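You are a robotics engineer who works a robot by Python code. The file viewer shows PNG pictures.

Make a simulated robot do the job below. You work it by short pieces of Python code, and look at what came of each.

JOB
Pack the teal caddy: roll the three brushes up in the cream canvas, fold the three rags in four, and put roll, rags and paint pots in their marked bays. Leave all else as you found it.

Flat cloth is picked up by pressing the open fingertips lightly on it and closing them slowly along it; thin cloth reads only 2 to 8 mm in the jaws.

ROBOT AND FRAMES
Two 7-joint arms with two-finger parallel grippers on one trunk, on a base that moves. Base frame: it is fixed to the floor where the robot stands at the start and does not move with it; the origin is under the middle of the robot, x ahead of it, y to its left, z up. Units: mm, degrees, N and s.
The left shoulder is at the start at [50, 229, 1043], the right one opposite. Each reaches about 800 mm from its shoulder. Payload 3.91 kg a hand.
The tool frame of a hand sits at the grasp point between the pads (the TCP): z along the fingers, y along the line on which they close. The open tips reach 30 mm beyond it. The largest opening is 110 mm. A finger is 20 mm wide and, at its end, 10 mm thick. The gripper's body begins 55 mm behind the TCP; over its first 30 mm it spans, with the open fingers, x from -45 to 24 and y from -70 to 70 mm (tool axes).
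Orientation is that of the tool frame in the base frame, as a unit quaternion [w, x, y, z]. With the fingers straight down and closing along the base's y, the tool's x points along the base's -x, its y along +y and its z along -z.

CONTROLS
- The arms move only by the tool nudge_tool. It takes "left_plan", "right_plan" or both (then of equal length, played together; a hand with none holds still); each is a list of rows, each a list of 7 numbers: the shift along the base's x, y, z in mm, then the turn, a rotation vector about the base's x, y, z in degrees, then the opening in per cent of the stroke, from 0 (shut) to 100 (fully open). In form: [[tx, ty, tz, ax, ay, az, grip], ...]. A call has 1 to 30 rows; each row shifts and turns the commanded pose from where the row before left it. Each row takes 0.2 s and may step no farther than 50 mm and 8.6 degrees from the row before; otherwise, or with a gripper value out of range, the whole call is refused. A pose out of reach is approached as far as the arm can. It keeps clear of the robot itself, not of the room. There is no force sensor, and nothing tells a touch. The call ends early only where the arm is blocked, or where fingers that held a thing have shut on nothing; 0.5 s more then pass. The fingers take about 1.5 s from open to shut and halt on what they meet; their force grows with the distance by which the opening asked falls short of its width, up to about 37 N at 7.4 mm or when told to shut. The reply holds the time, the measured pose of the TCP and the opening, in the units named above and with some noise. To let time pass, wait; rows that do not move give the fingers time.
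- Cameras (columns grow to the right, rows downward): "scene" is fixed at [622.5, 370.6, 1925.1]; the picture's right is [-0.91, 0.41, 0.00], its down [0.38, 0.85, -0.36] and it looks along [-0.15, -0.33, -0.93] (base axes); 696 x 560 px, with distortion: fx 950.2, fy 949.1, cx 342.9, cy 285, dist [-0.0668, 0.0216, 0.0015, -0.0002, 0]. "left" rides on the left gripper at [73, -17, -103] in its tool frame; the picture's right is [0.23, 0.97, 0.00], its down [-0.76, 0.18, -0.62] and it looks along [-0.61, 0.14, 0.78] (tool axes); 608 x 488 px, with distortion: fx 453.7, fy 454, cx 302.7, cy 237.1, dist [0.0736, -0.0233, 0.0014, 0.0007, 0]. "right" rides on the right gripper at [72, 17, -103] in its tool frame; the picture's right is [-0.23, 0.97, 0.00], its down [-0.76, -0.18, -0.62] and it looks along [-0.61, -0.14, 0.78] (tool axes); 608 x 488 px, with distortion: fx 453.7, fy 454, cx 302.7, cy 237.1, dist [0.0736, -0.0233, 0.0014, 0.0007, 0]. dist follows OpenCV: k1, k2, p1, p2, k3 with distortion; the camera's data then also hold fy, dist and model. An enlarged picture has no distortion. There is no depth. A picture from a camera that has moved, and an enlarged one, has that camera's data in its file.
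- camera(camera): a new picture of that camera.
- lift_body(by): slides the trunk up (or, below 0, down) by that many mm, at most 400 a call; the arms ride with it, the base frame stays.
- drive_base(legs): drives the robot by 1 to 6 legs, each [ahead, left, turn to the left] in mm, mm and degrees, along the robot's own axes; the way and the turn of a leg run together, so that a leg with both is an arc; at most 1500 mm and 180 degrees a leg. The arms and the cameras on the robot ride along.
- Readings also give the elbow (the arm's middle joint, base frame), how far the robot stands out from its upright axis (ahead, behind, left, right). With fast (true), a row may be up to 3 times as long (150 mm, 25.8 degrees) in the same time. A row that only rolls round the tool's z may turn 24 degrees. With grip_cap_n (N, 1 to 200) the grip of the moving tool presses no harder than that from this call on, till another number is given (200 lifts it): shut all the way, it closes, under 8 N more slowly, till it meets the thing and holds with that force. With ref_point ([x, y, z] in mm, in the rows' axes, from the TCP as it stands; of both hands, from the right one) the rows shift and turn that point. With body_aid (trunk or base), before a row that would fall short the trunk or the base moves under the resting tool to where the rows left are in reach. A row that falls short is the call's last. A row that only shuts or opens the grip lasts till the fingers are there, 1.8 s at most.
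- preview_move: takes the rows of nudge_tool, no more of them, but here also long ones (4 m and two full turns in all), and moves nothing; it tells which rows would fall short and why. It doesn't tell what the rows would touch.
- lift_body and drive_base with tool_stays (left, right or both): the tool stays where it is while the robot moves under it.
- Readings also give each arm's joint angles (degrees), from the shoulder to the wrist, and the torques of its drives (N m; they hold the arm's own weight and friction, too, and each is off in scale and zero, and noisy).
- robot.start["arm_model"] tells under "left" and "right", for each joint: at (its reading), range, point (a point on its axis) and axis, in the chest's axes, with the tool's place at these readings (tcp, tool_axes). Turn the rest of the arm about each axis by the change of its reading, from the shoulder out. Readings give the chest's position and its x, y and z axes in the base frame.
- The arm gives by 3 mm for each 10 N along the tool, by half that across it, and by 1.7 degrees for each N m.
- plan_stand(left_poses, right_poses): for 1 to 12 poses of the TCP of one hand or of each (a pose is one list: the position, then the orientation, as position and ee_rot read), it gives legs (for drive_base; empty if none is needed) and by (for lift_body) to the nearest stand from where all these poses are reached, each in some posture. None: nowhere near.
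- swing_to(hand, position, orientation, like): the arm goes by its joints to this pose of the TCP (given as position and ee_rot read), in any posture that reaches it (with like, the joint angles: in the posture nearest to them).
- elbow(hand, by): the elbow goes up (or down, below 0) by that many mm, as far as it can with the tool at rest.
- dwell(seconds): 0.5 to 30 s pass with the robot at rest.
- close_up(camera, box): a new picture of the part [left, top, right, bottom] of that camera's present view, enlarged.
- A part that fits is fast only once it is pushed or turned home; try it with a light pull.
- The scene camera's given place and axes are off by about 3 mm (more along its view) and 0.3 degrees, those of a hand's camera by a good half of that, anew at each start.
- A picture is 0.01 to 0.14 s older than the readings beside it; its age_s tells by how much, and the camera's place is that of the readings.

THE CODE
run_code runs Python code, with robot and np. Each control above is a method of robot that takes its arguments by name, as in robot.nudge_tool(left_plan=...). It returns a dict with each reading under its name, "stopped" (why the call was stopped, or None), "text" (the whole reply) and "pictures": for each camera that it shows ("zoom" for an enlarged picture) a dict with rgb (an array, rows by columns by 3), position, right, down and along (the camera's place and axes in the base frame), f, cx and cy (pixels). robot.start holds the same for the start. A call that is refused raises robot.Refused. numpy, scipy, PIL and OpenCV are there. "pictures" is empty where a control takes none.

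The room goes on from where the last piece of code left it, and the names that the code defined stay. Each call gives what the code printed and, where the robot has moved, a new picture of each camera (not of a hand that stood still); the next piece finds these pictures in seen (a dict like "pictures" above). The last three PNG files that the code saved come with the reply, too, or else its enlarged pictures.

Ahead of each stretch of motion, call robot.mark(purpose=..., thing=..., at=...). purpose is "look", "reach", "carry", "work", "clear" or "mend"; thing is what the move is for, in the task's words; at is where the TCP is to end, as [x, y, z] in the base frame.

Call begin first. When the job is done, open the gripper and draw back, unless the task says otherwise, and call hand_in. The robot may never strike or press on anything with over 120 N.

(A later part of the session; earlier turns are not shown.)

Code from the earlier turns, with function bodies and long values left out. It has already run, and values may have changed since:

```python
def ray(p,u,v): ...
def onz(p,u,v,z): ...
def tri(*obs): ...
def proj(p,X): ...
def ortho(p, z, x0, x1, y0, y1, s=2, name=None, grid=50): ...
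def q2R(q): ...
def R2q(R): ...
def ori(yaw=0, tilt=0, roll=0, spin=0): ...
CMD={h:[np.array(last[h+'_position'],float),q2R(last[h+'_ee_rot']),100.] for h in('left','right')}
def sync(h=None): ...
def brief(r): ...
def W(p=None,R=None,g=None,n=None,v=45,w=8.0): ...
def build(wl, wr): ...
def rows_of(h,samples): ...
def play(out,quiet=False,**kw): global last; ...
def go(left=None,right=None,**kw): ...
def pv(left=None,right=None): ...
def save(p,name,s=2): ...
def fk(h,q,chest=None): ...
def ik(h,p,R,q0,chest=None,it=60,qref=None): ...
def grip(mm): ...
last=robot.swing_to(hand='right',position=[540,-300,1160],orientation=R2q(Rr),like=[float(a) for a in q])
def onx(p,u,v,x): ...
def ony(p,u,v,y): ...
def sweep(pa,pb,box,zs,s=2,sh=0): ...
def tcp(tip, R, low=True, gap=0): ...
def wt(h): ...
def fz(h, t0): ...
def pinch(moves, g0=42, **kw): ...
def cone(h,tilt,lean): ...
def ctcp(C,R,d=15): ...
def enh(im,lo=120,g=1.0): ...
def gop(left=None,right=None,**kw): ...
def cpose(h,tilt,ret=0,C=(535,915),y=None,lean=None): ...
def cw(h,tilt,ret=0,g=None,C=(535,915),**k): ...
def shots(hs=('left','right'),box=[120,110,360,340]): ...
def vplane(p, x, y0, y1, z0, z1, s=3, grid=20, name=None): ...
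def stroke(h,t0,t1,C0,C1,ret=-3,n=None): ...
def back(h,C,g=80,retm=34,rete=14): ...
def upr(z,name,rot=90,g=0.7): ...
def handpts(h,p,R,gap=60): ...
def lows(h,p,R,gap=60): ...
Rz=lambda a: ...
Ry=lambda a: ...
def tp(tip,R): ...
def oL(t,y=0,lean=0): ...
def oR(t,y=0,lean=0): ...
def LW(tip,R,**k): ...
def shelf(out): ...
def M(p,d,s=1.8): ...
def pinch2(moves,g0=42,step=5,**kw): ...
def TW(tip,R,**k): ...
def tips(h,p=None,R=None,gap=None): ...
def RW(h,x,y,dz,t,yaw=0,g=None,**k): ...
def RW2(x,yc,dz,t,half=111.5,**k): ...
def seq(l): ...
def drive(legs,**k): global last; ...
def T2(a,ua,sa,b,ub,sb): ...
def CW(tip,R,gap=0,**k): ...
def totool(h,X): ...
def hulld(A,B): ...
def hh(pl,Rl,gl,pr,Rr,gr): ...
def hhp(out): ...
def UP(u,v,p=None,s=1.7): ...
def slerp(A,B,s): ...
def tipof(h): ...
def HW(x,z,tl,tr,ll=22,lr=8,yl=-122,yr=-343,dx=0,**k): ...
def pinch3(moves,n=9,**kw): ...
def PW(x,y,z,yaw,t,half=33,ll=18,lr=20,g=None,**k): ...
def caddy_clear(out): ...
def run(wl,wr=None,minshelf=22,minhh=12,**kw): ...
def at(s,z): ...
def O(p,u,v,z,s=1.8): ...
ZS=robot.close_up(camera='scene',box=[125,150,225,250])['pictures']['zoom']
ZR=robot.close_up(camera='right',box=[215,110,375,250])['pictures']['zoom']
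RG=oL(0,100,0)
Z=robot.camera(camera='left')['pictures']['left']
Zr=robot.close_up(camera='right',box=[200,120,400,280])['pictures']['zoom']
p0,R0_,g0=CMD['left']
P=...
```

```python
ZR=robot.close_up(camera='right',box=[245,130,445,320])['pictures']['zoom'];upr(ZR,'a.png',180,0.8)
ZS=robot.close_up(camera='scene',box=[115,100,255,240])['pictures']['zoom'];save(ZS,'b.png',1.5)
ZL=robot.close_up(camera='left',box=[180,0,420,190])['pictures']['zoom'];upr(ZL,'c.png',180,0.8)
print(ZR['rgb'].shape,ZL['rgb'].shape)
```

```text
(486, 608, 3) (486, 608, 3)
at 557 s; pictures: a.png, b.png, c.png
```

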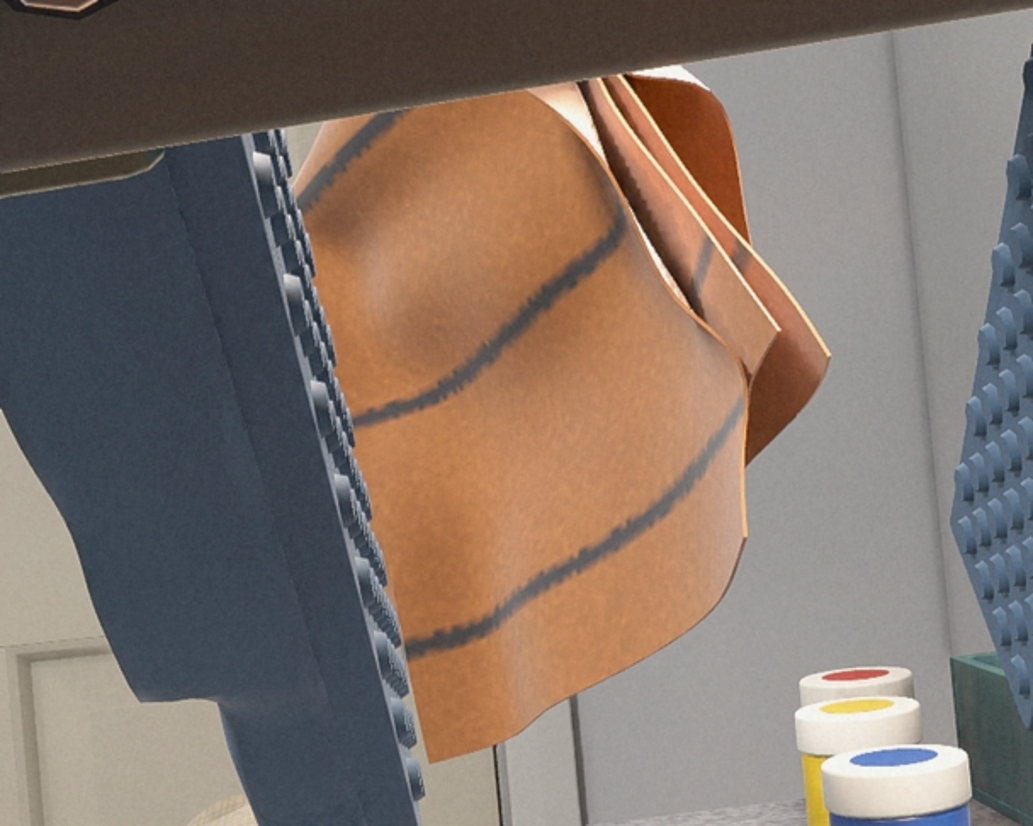

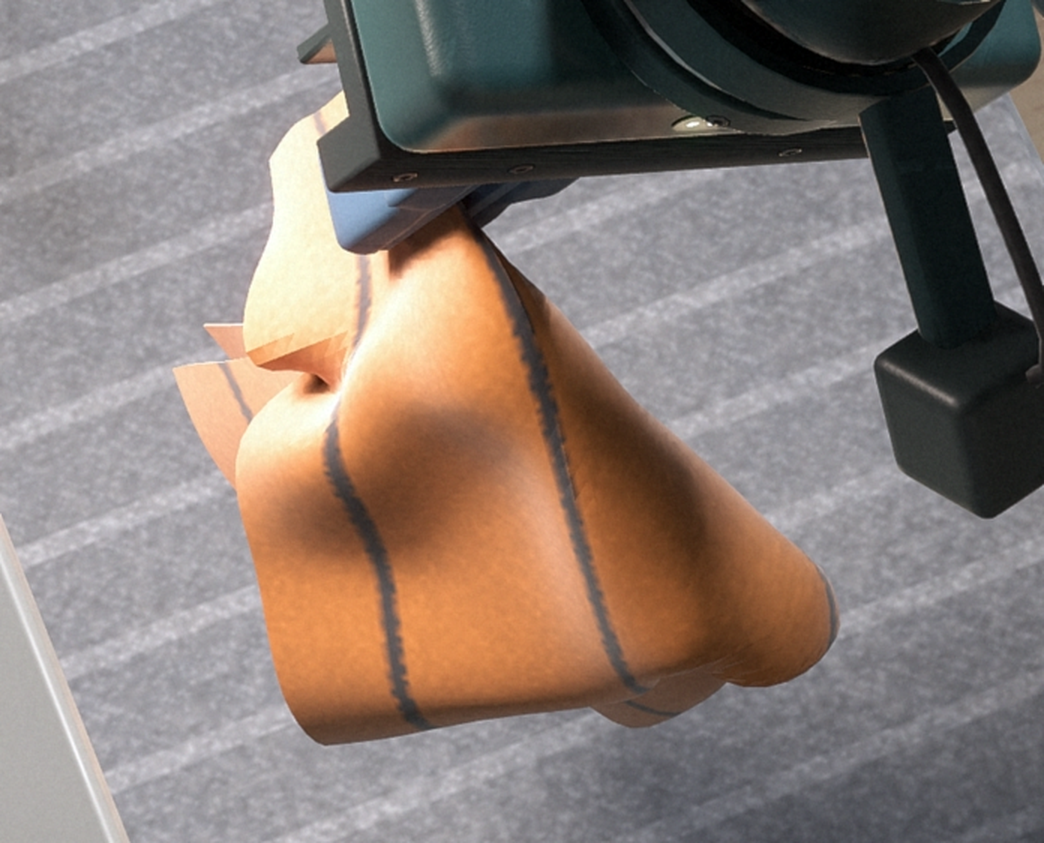

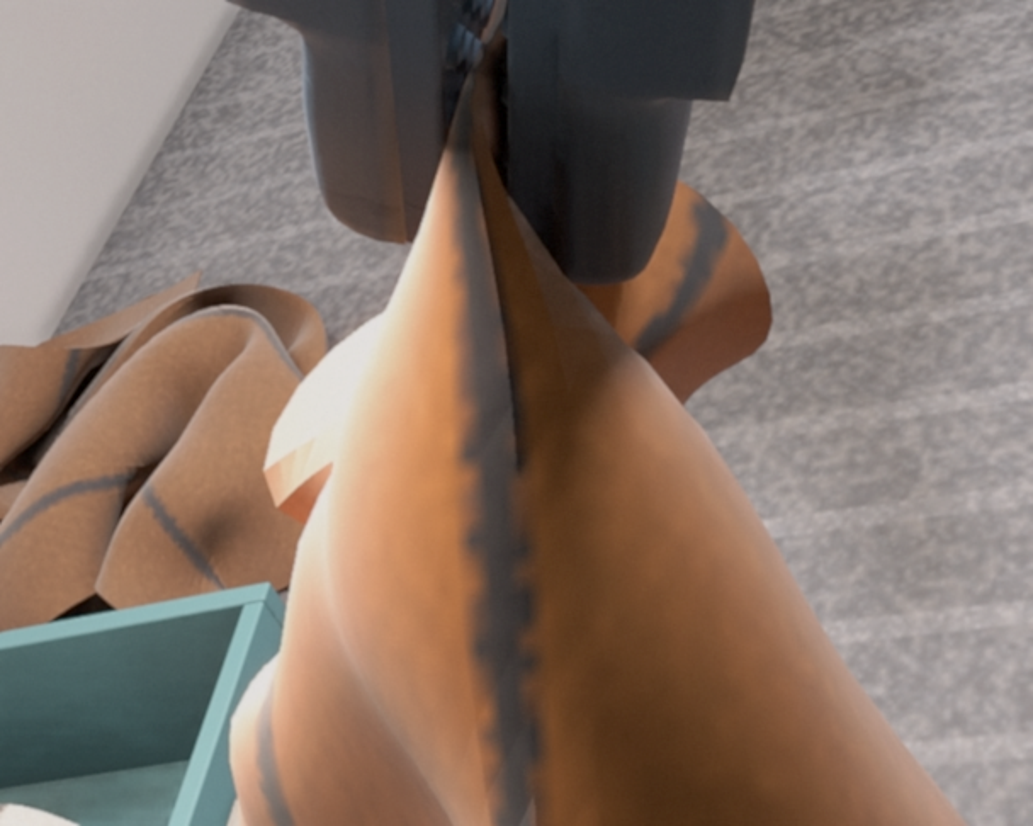

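```python
def SC(p,h):
    # scene picture shifted into a hand's frame
    q=dict(p);q['position']=list(np.array(p['position'])+({'left':[-2,-6,1],'right':[1,-9,-1]}[h]));return q
S=SC(ZS,'right')
print('D',tri((ZR,*UP(780,330,ZR)),(S,205/1.5,325/1.5)))
print('C',tri((ZR,*UP(828,357,ZR)),(S,173/1.5,368/1.5)))
o,d=ray(ZR,*UP(745,538,ZR))
for y in(-160,-180,-200,-220): print('B at y',y,(o+d*(y-o[1])/d[1]).round(1))
o,d=ray(ZR,*UP(430,762,ZR))
for y in(-120,-160,-200): print('low at y',y,(o+d*(y-o[1])/d[1]).round(1))
print('A?',tri((SC(ZS,'left'),248/1.5,358/1.5),(ZL,*UP(265,470,ZL))))
```

```text
D (array([ 628.9, -225.8,  955.8]), [1.2, 1.2])
C (array([ 637.3, -222.2,  950.9]), [1.6, 1.6])
B at y -160 [ 629.1 -160.   918.1]
B at y -180 [ 626.  -180.   919.8]
B at y -200 [ 622.9 -200.   921.4]
B at y -220 [ 619.9 -220.   923.1]
low at y -120 [ 565.5 -120.   875.8]
low at y -160 [ 566.1 -160.   882.8]
low at y -200 [ 566.6 -200.   889.9]
A? (array([ 621.6, -172. , 1027. ]), [0.3, 0.3])
at 557 s; pictures: none, as the robot has not moved
```

```python
H0=(np.array(last['left_position']),q2R(last['left_ee_rot']));ZR0=ZR
robot.mark(purpose='reach',thing='orange rag (corner)',at=[560,-360,930])
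wl=[TW((570,-178,1048),oL(30,-30,20),w=5),TW((548,-175,1045),oL(30,-58,20),w=5)]
wr=[TW((572,-360,920),oR(0,0,55),g=grip(40)),TW((552,-335,912),oR(0,0,58))]
out=build(wl,wr);shelf(out);hhp(out)
r=run(out)
P=shots(box=[120,90,360,330])
```

```text
left shelf clearance 54
right shelf clearance 130
hand-hand (196, 'fing', 'fing', 12)
13 rows; every row is in reach
t 560.2 stopped None
 left [549.1, -158.2, 1068.3] (cmd [549.2, -157.6, 1069.4], ang err 0.2) gap 2.7 J [115, 44, -89, 101, 132, -75, -94] elbow [392.9, 190.9, 1142.0]
 right [553.0, -360.2, 927.8] (cmd [552.0, -360.4, 927.9], ang err 0.3) gap 40.5 J [70, 61, -68, 111, 125, -56, -52] elbow [341.0, -730.2, 993.2]
 base [128.3, -237.9, 0.1] chest [129.5, -240.8, 1042.9]
at 561 s; pictures: scene, right, left, a.png, b.png, c.png
```

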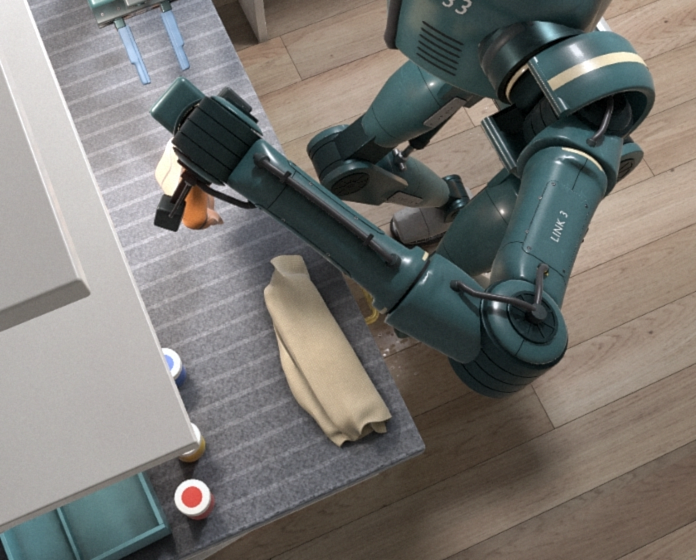

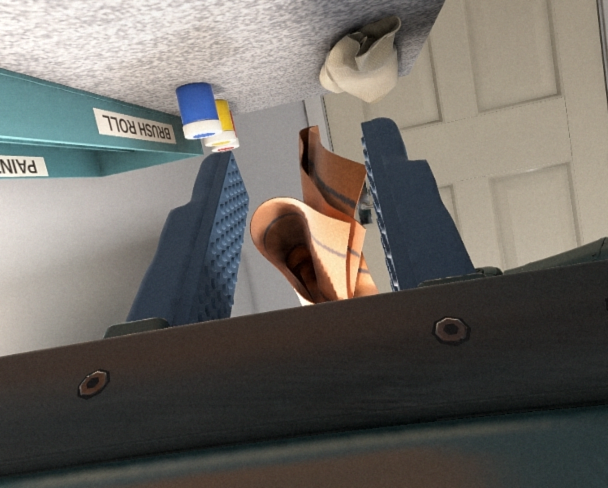

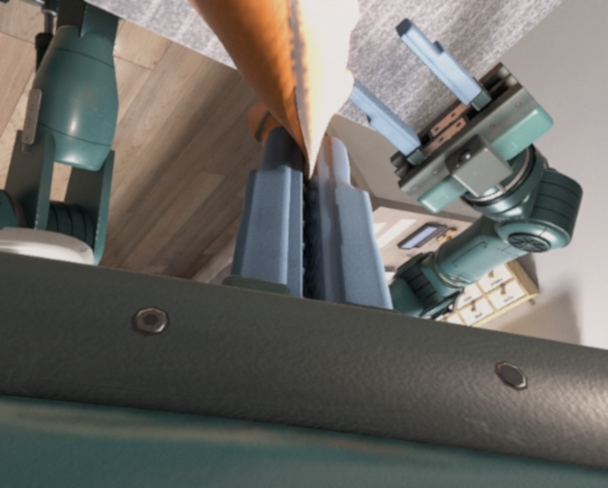

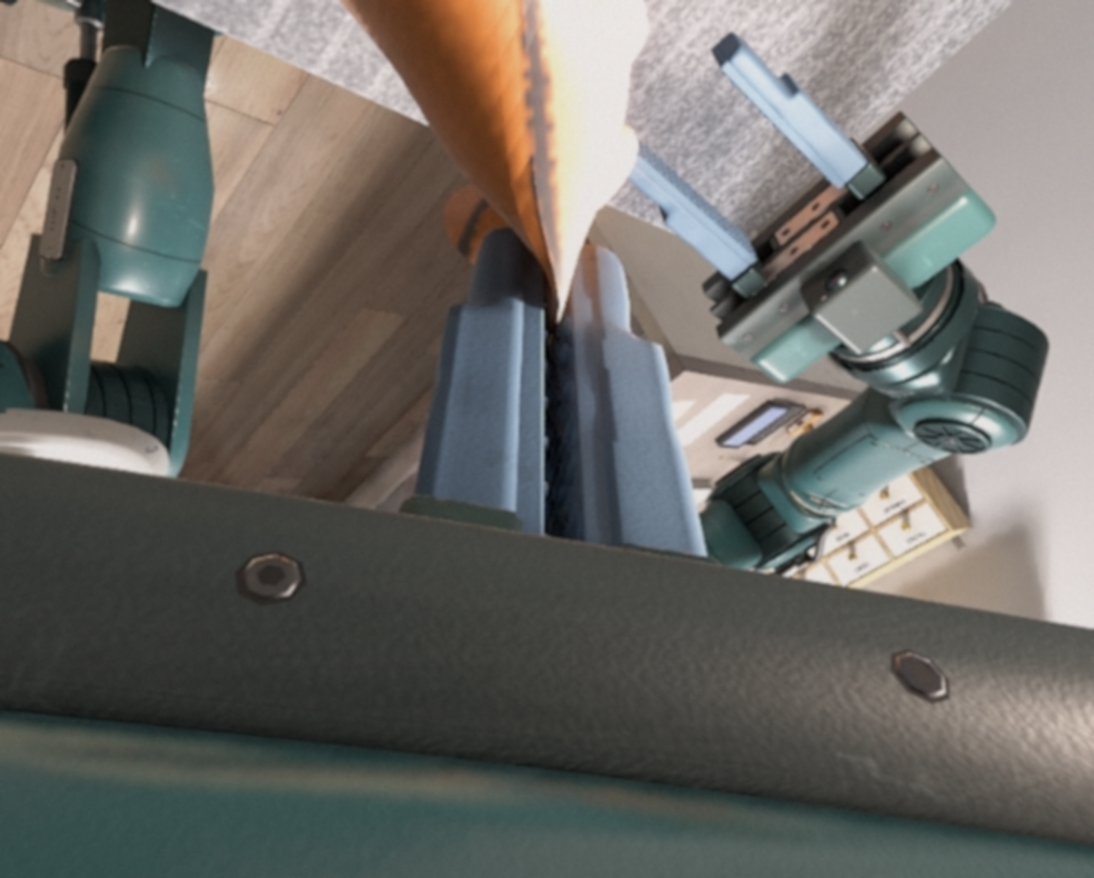

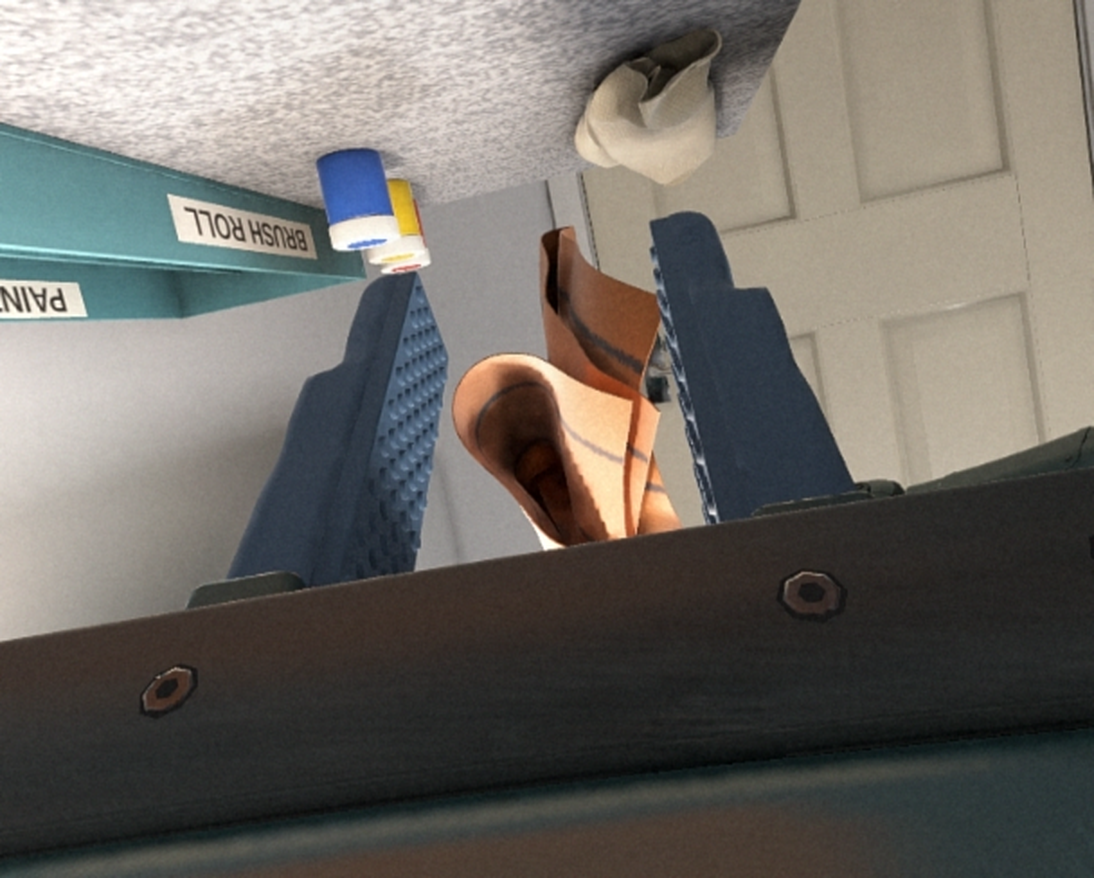

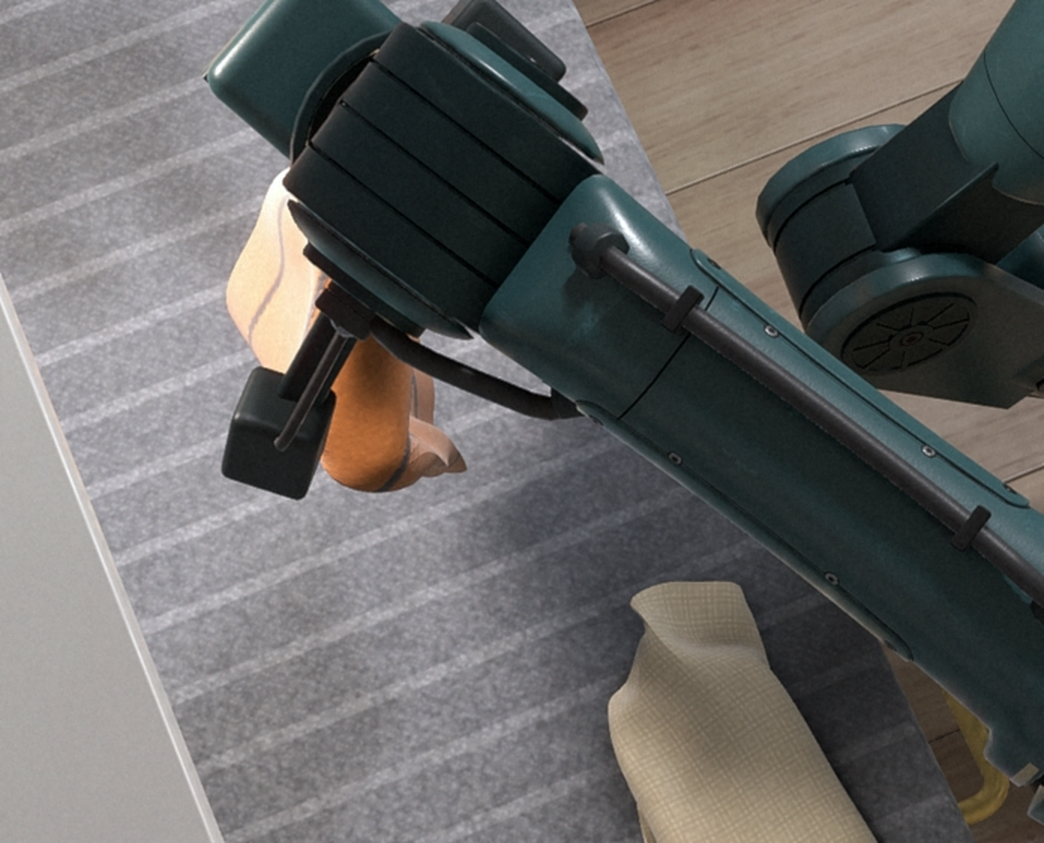

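```python
ZR=robot.close_up(camera='right',box=[225,115,435,315])['pictures']['zoom'];upr(ZR,'a.png',180,0.9)
H1=(np.array(last['left_position']),q2R(last['left_ee_rot']))
def moved(p,Ha,Hb):
    # picture p as if the camera had moved with the holding hand from pose Ha to Hb
    R=Hb[1]*Ha[1].inv();q=dict(p);q['position']=list(Hb[0]+R.apply(np.array(p['position'])-Ha[0]))
    for k in('right','down','along'): q[k]=list(R.apply(p[k]))
    return q
def proj(p,X):
    c=np.array(X,float)-np.array(p['position']);x=c@np.array(p['right'])/(c@np.array(p['along']));y=c@np.array(p['down'])/(c@np.array(p['along']))
    k=p['dist'] if p.get('dist') is not None else np.zeros(5);r2=x*x+y*y;f=1+k[0]*r2+k[1]*r2*r2
    return np.array([x*f*p['f']+p['cx'],y*f*p.get('fy',p['f'])+p['cy']])
def toU(p,uv,s=1.7):
    h,w=p['rgb'].shape[:2];return np.round([(w-1-uv[0])*s,(h-1-uv[1])*s])
Zm=moved(ZR0,H0,H1)
for n,(u,v) in dict(B=(745,538),D=(780,330),C=(828,357),low=(430,762)).items():
    o,d=ray(Zm,*UP(u,v,ZR0))
    print(n,[(toU(ZR,proj(ZR,o+d*t)).tolist(),(o+d*t).round().tolist()) for t in(280,310,340,370)])
```

```text
B [([72.0, 632.0], [494.0, -238.0, 921.0]), ([297.0, 605.0], [521.0, -226.0, 918.0]), ([497.0, 581.0], [549.0, -214.0, 916.0]), ([675.0, 560.0], [576.0, -202.0, 913.0])]
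D [([55.0, 400.0], [498.0, -244.0, 949.0]), ([283.0, 363.0], [526.0, -233.0, 950.0]), ([485.0, 331.0], [553.0, -222.0, 951.0]), ([665.0, 301.0], [581.0, -211.0, 951.0])]
C [([72.0, 428.0], [500.0, -250.0, 945.0]), ([307.0, 391.0], [528.0, -240.0, 945.0]), ([515.0, 359.0], [556.0, -229.0, 945.0]), ([701.0, 330.0], [584.0, -219.0, 945.0])]
low [([-26.0, 836.0], [469.0, -198.0, 895.0]), ([167.0, 820.0], [494.0, -182.0, 889.0]), ([337.0, 805.0], [519.0, -166.0, 884.0]), ([487.0, 792.0], [544.0, -150.0, 879.0])]
at 561 s; pictures: a.png
```

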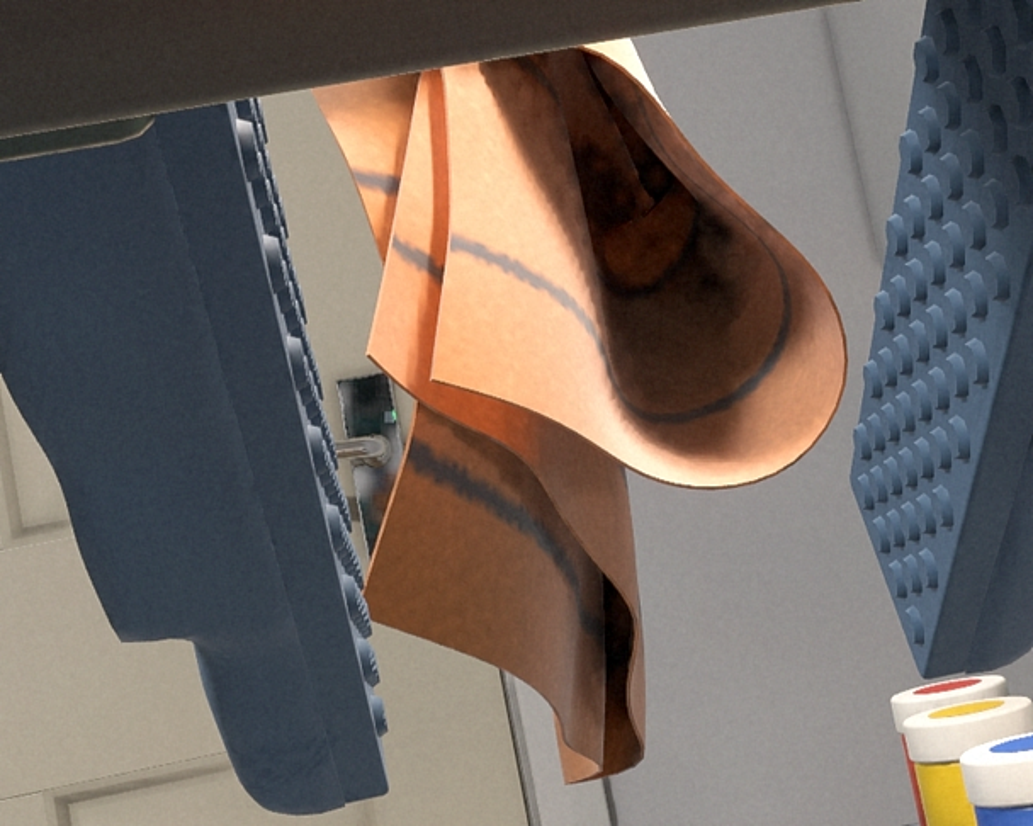

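```python
Bp,_=tri((Zm,*UP(745,538,ZR0)),(ZR,*UP(361,618,ZR)));print('B',Bp,_)
print('D',tri((Zm,*UP(780,330,ZR0)),(ZR,*UP(368,355,ZR))),'C',tri((Zm,*UP(828,357,ZR0)),(ZR,*UP(432,380,ZR))))
print('stripe4',tri((Zm,*UP(745,400,ZR0)),(ZR,*UP(408,450,ZR))))
e0=[(745,538),(735,575),(712,612),(670,643),(620,670),(570,698),(520,735)]
for q in[(420,638),(500,668),(545,700)]:
    best=min(((tri((Zm,*UP(*(np.array(a)*(1-s)+np.array(b)*s),ZR0)),(ZR,*UP(*q,ZR)))) for a,b in zip(e0,e0[1:]) for s in np.arange(0,1,.1)),key=lambda t:t[1][0]);print(q,best)
```

```text
B [ 529.5 -222.4  916.2] [1.4, 1.4]
D (array([ 536.8, -228.7,  949.9]), [0.4, 0.4]) C (array([ 544.5, -233.6,  944.7]), [0.5, 0.5])
stripe4 (array([ 540. , -220. ,  937.8]), [1.6, 1.6])
(420, 638) (array([ 536.8, -216.3,  910.3]), [0.0, 0.0])
(500, 668) (array([ 547.5, -206.4,  903.2]), [0.1, 0.1])
(545, 700) (array([ 553.9, -192.6,  896.2]), [0.0, 0.0])
at 561 s; pictures: none, as the robot has not moved
```

```python
RC=oR(0,-35,68);a=RC.apply([0,0,1]);Tg=np.array([548.5,-207,913])
robot.mark(purpose='reach',thing='orange rag (corner)',at=list((Tg-30*a).round()))
r=run(None,[TW(Tg-70*a+[5,-5,-6],RC,g=grip(36),v=20,w=6),TW(Tg-30*a+[0,0,-3],RC,v=15),TW(Tg,RC,v=10)])
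ZR=robot.close_up(camera='right',box=[190,60,440,300])['pictures']['zoom'];upr(ZR,'a.png',180,0.9)
```

```text
13 rows; every row is in reach
t 564.0 stopped None
 left [549.1, -158.2, 1068.3] (cmd [549.2, -157.6, 1069.4], ang err 0.2) gap 2.7 J [115, 44, -89, 101, 132, -75, -94] elbow [393.0, 191.2, 1141.0]
 right [533.1, -228.7, 923.6] (cmd [532.5, -229.8, 924.2], ang err 0.3) gap 37.4 J [64, 43, -74, 134, 32, -46, 46] elbow [397.1, -667.1, 940.0]
 base [128.3, -237.9, 0.1] chest [129.7, -240.6, 1041.1]
at 564 s; pictures: scene, right, a.png
```

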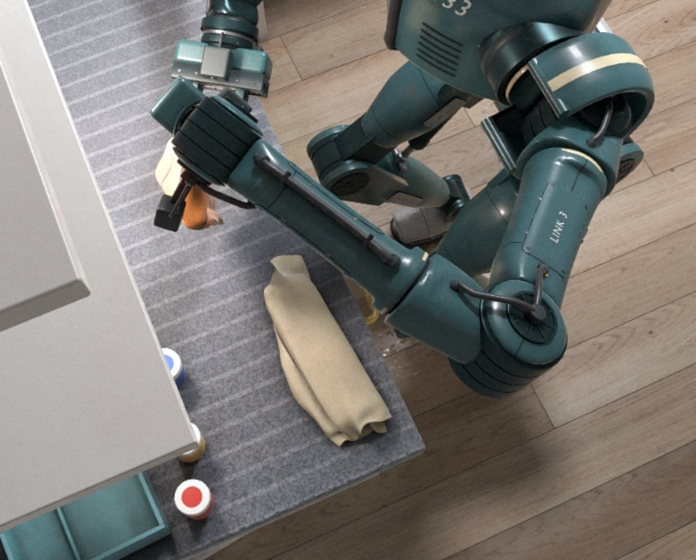

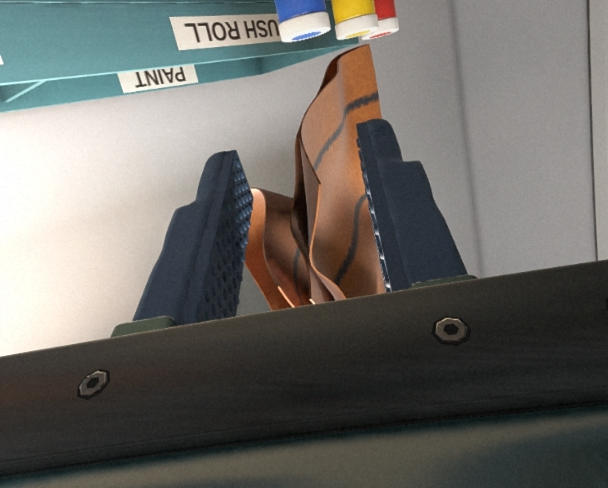

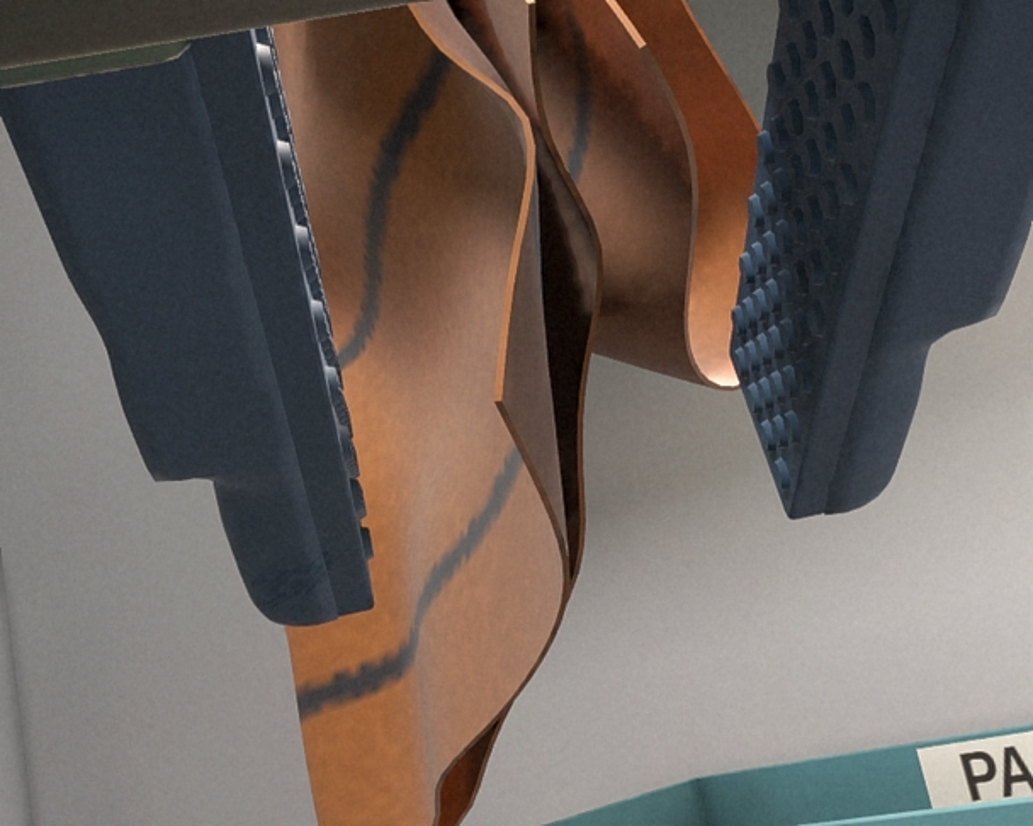

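```python
p0,R0_,g0=CMD['right']
r=play({'right':[(p0,R0_,0)]})
ZR=robot.close_up(camera='right',box=[190,60,440,300])['pictures']['zoom'];upr(ZR,'a.png',180,0.9)
```

```text
t 565.0 stopped None
 left [549.1, -158.2, 1068.3] (cmd [549.2, -157.6, 1069.4], ang err 0.2) gap 2.7 J [115, 44, -89, 101, 132, -75, -94] elbow [393.0, 191.2, 1141.0]
 right [533.0, -228.9, 923.9] (cmd [532.5, -229.8, 924.2], ang err 0.3) gap 1.7 J [64, 43, -74, 134, 32, -46, 46] elbow [397.1, -667.1, 940.0]
 base [128.3, -237.9, 0.1] chest [129.6, -240.7, 1041.1]
at 565 s; pictures: scene, right, a.png
```

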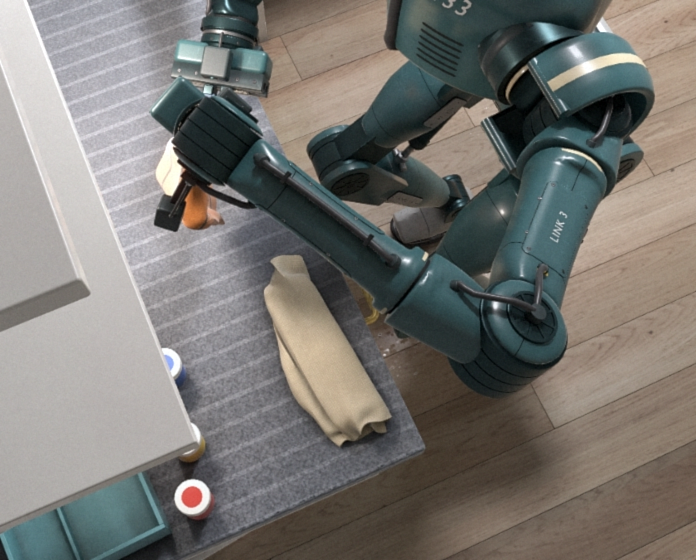

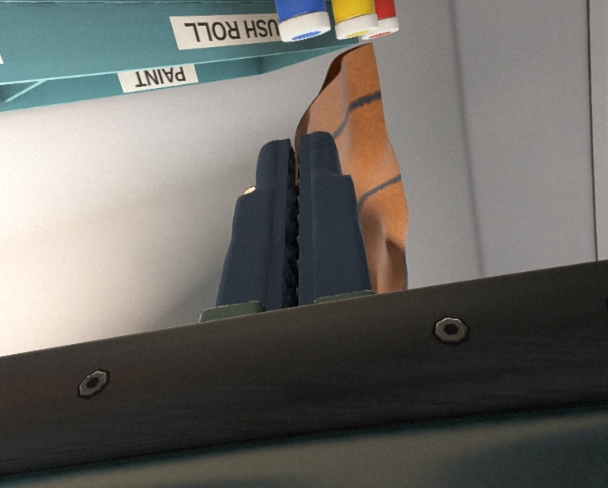

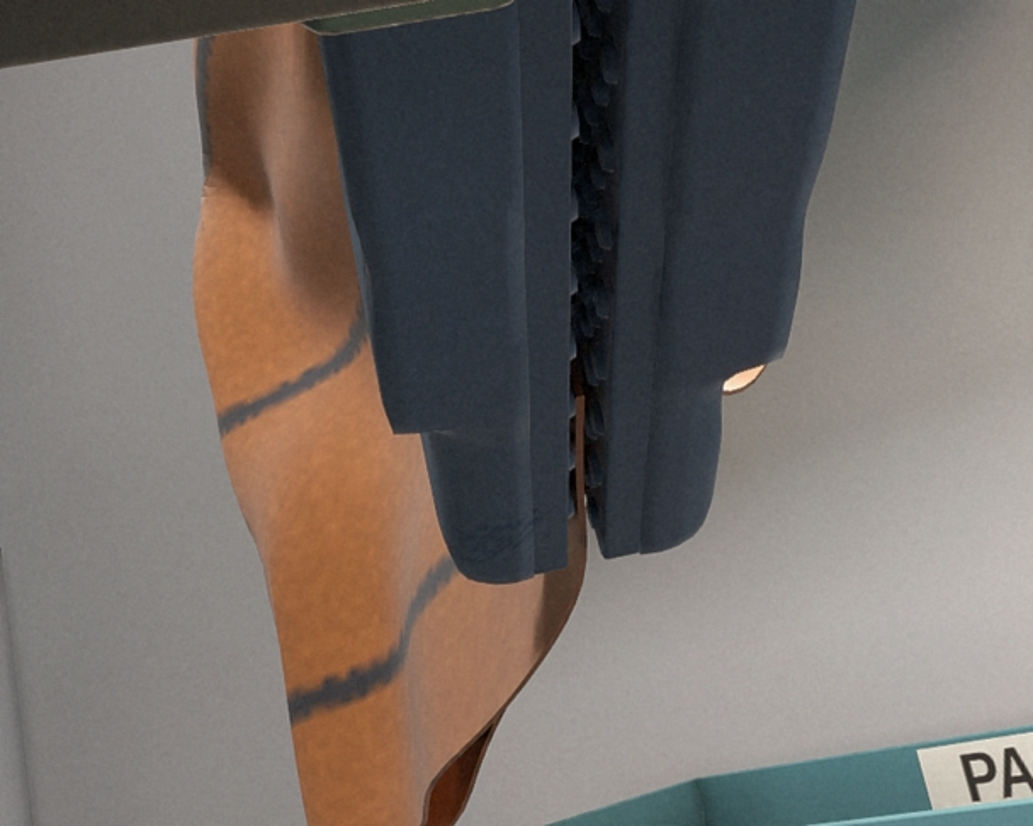

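```python
robot.mark(purpose='mend',thing='orange rag (hang it from a corner)',at=[545,-300,1135])
wl=[TW((548,-172,1055),oL(32,-45,22),v=25),TW((552,-170,1085),oL(38,-22,24),v=25),TW((558,-170,1110),oL(45,0,26),v=25)]
wr=[TW((550,-250,965),oR(10,-25,58),v=25),TW((556,-283,1045),oR(28,-12,40),v=25),TW((560,-288,1112),oR(45,0,24),v=25)]
out=build(wl,wr);shelf(out);hhp(out)
print([round(np.linalg.norm((a[0]+a[1].apply([0,0,30]))-(b[0]+b[1].apply([0,0,30])))) for a,b in zip(out['left'],out['right'])])
wl+=[W(g=grip(36),n=2),TW((556,-110,1100),oL(38,0,32),v=25),TW((555,-55,1020),oL(15,0,48),v=35),TW((555,-70,945),oL(0,0,58),v=35)]
wr+=[W(),TW((560,-275,1118),oR(45,0,22)),TW((560,-255,1122),oR(45,0,18)),TW((560,-245,1122),oR(45,0,15))]
out=build(wl,wr);shelf(out);hhp(out)
r=run(out)
if r: P=shots(box=[120,60,360,300])
```

```text
left shelf clearance 63
right shelf clearance 102
hand-hand (98, 'fing', 'body', 0)
[127, 121, 119, 116, 115, 116, 120, 117, 117, 118]
left shelf clearance 63
right shelf clearance 102
hand-hand (98, 'fing', 'body', 0)
22 rows; every row is in reach
t 570.3 stopped None
 left [554.8, -45.1, 959.8] (cmd [555.0, -44.6, 960.9], ang err 0.2) gap 35.7 J [106, 70, -106, 107, 148, -59, -71] elbow [298.0, 273.9, 1069.9]
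 right [540.3, -251.7, 1142.6] (cmd [539.5, -252.8, 1142.5], ang err 0.3) gap 1.7 J [123, 27, -77, 114, 84, -86, -5] elbow [417.0, -592.7, 1200.1]
 base [128.3, -237.9, 0.1] chest [129.3, -240.6, 1041.7]
at 571 s; pictures: scene, right, left, a.png, b.png, c.png
```

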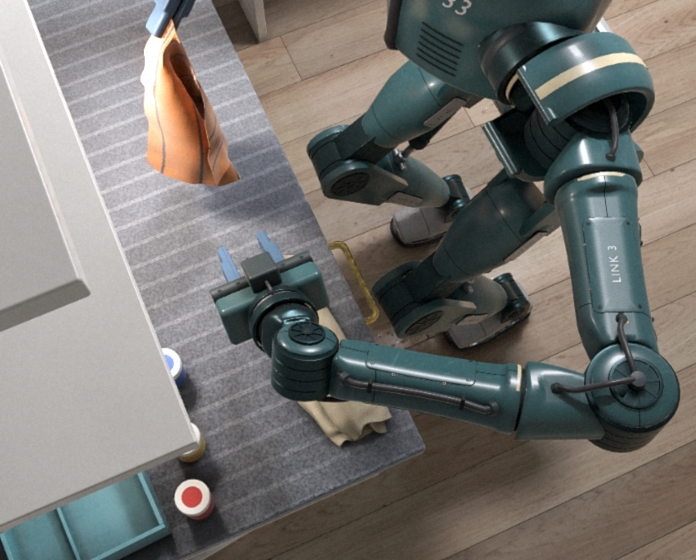

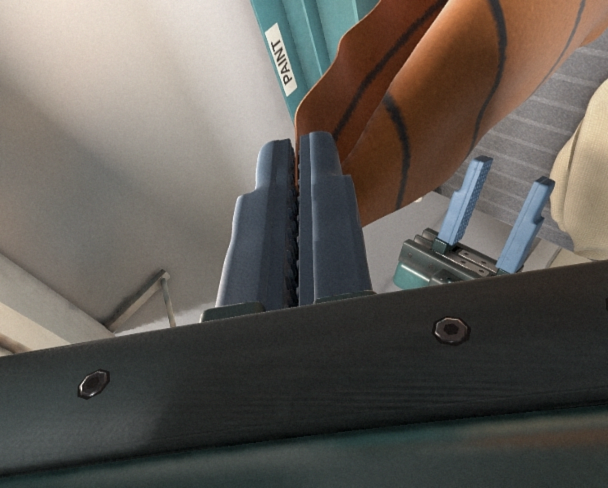

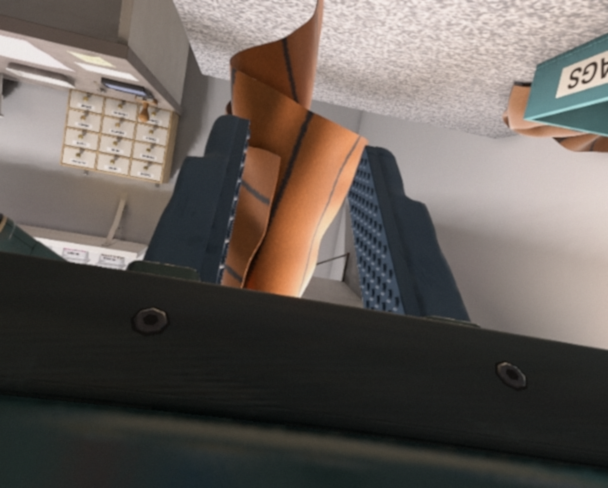

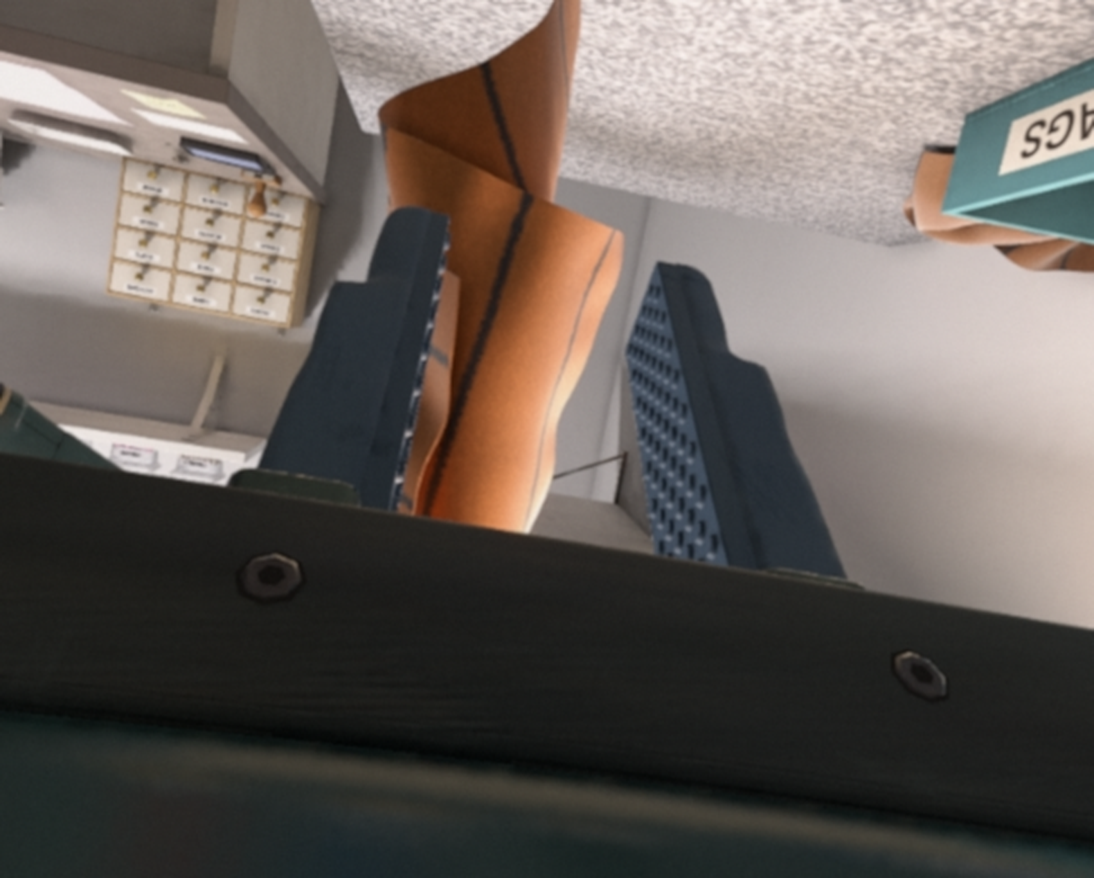

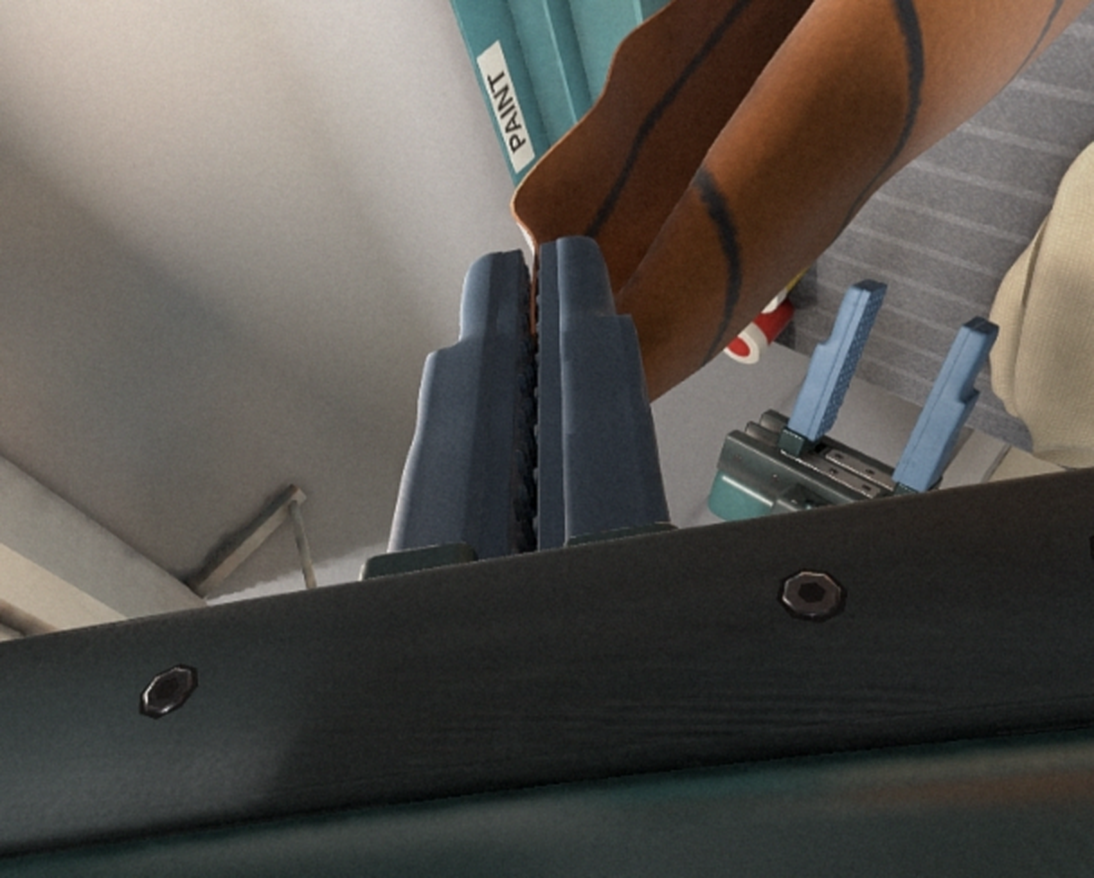

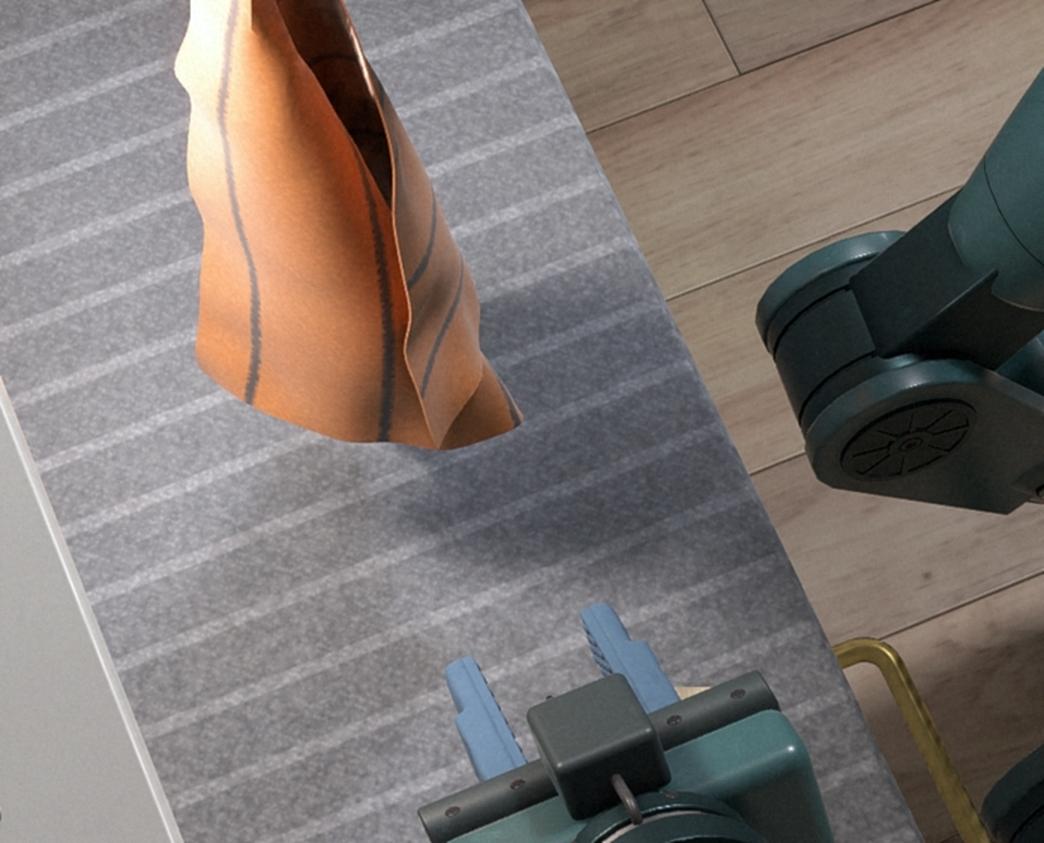

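```python
import time
ZL=robot.close_up(camera='left',box=[170,0,430,300])['pictures']['zoom'];upr(ZL,'a.png',180,0.8)
ZS=robot.close_up(camera='scene',box=[130,80,270,220])['pictures']['zoom'];save(ZS,'b.png',1.5)
print(ZL['rgb'].shape)
```

```text
(486, 608, 3)
at 575 s; pictures: a.png, b.png
```

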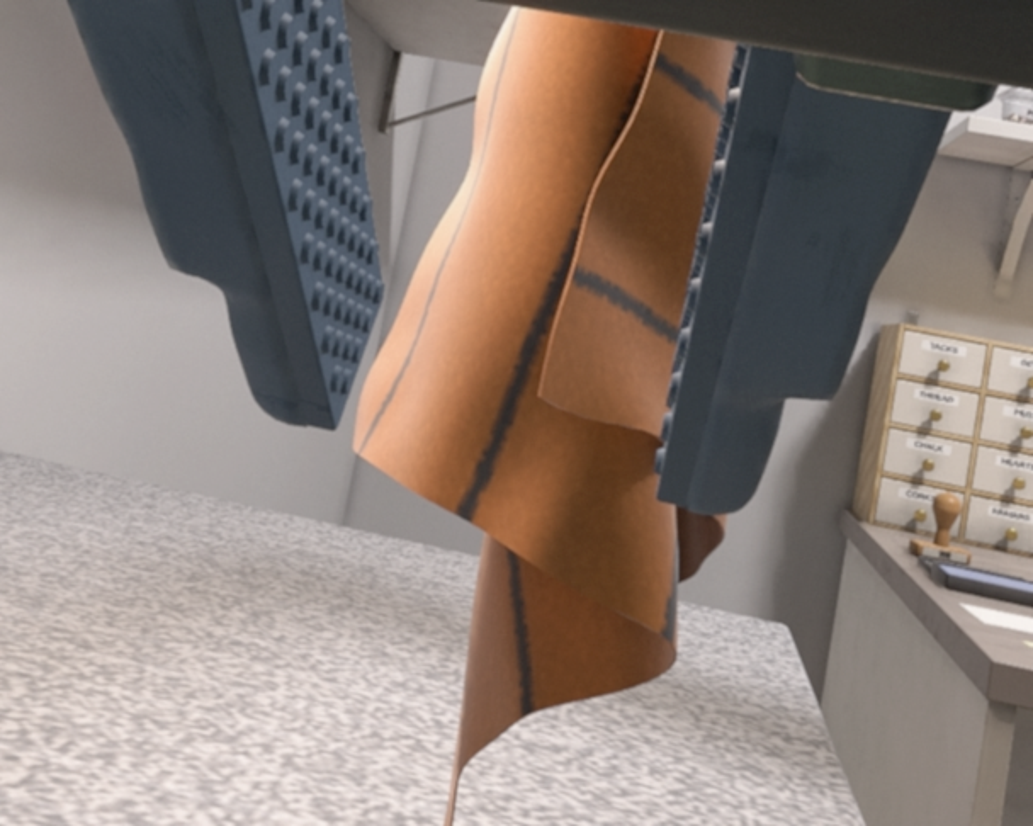

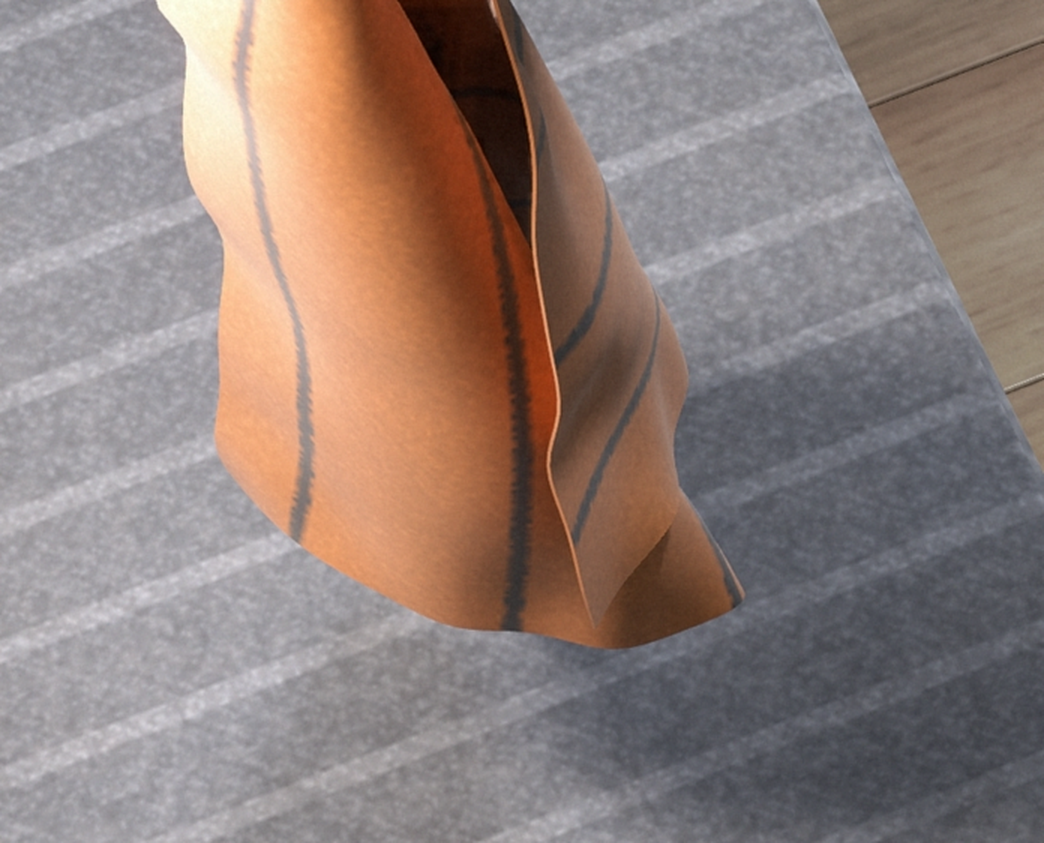

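```python
S=SC(ZS,'left')
def TT(a,b): return tri((ZL,*UP(*a,ZL)),(S,b[0]/1.5,b[1]/1.5))
print('A',TT((541,397),(595,628)))
print('stripe1 top edge',TT((576,276),(577,543)))
print('stripe2 top edge',TT((659,58),(555,365)))
print('fold stripe bottom',TT((463,517),(512,630)))
print('fold stripe4 bottom',TT((362,452),(297,540)))
print('fold next stripe bottom',TT((670,640),(735,607)))
e0=[(595,628),(625,580),(665,530),(678,490),(675,440),(688,390)]
for q in[(580,415),(620,427),(655,437)]:
    best=min((TT(q,np.array(a)*(1-s)+np.array(b)*s) for a,b in zip(e0,e0[1:]) for s in np.arange(0,1,.05)),key=lambda t:t[1][0]);print(q,best)
```

```text
A (array([ 556.5, -159.3,  936.9]), [1.5, 1.5])
stripe1 top edge (array([ 554.7, -165.2,  960.5]), [1.5, 1.5])
stripe2 top edge (array([ 547.7, -175.7, 1007.6]), [0.8, 0.8])
fold stripe bottom (array([ 569.8, -180.6,  908.7]), [1.2, 1.2])
fold stripe4 bottom (array([ 601.4, -215.4,  912.2]), [0.2, 0.2])
fold next stripe bottom (array([ 525.4, -174.5,  895.3]), [0.9, 0.9])
(580, 415) (array([ 550.6, -164.2,  934.6]), [0.1, 0.1])
(620, 427) (array([ 542.8, -170.7,  933.3]), [0.0, 0.0])
(655, 437) (array([ 535.9, -175.5,  932.4]), [0.1, 0.1])
at 575 s; pictures: none, as the robot has not moved
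```

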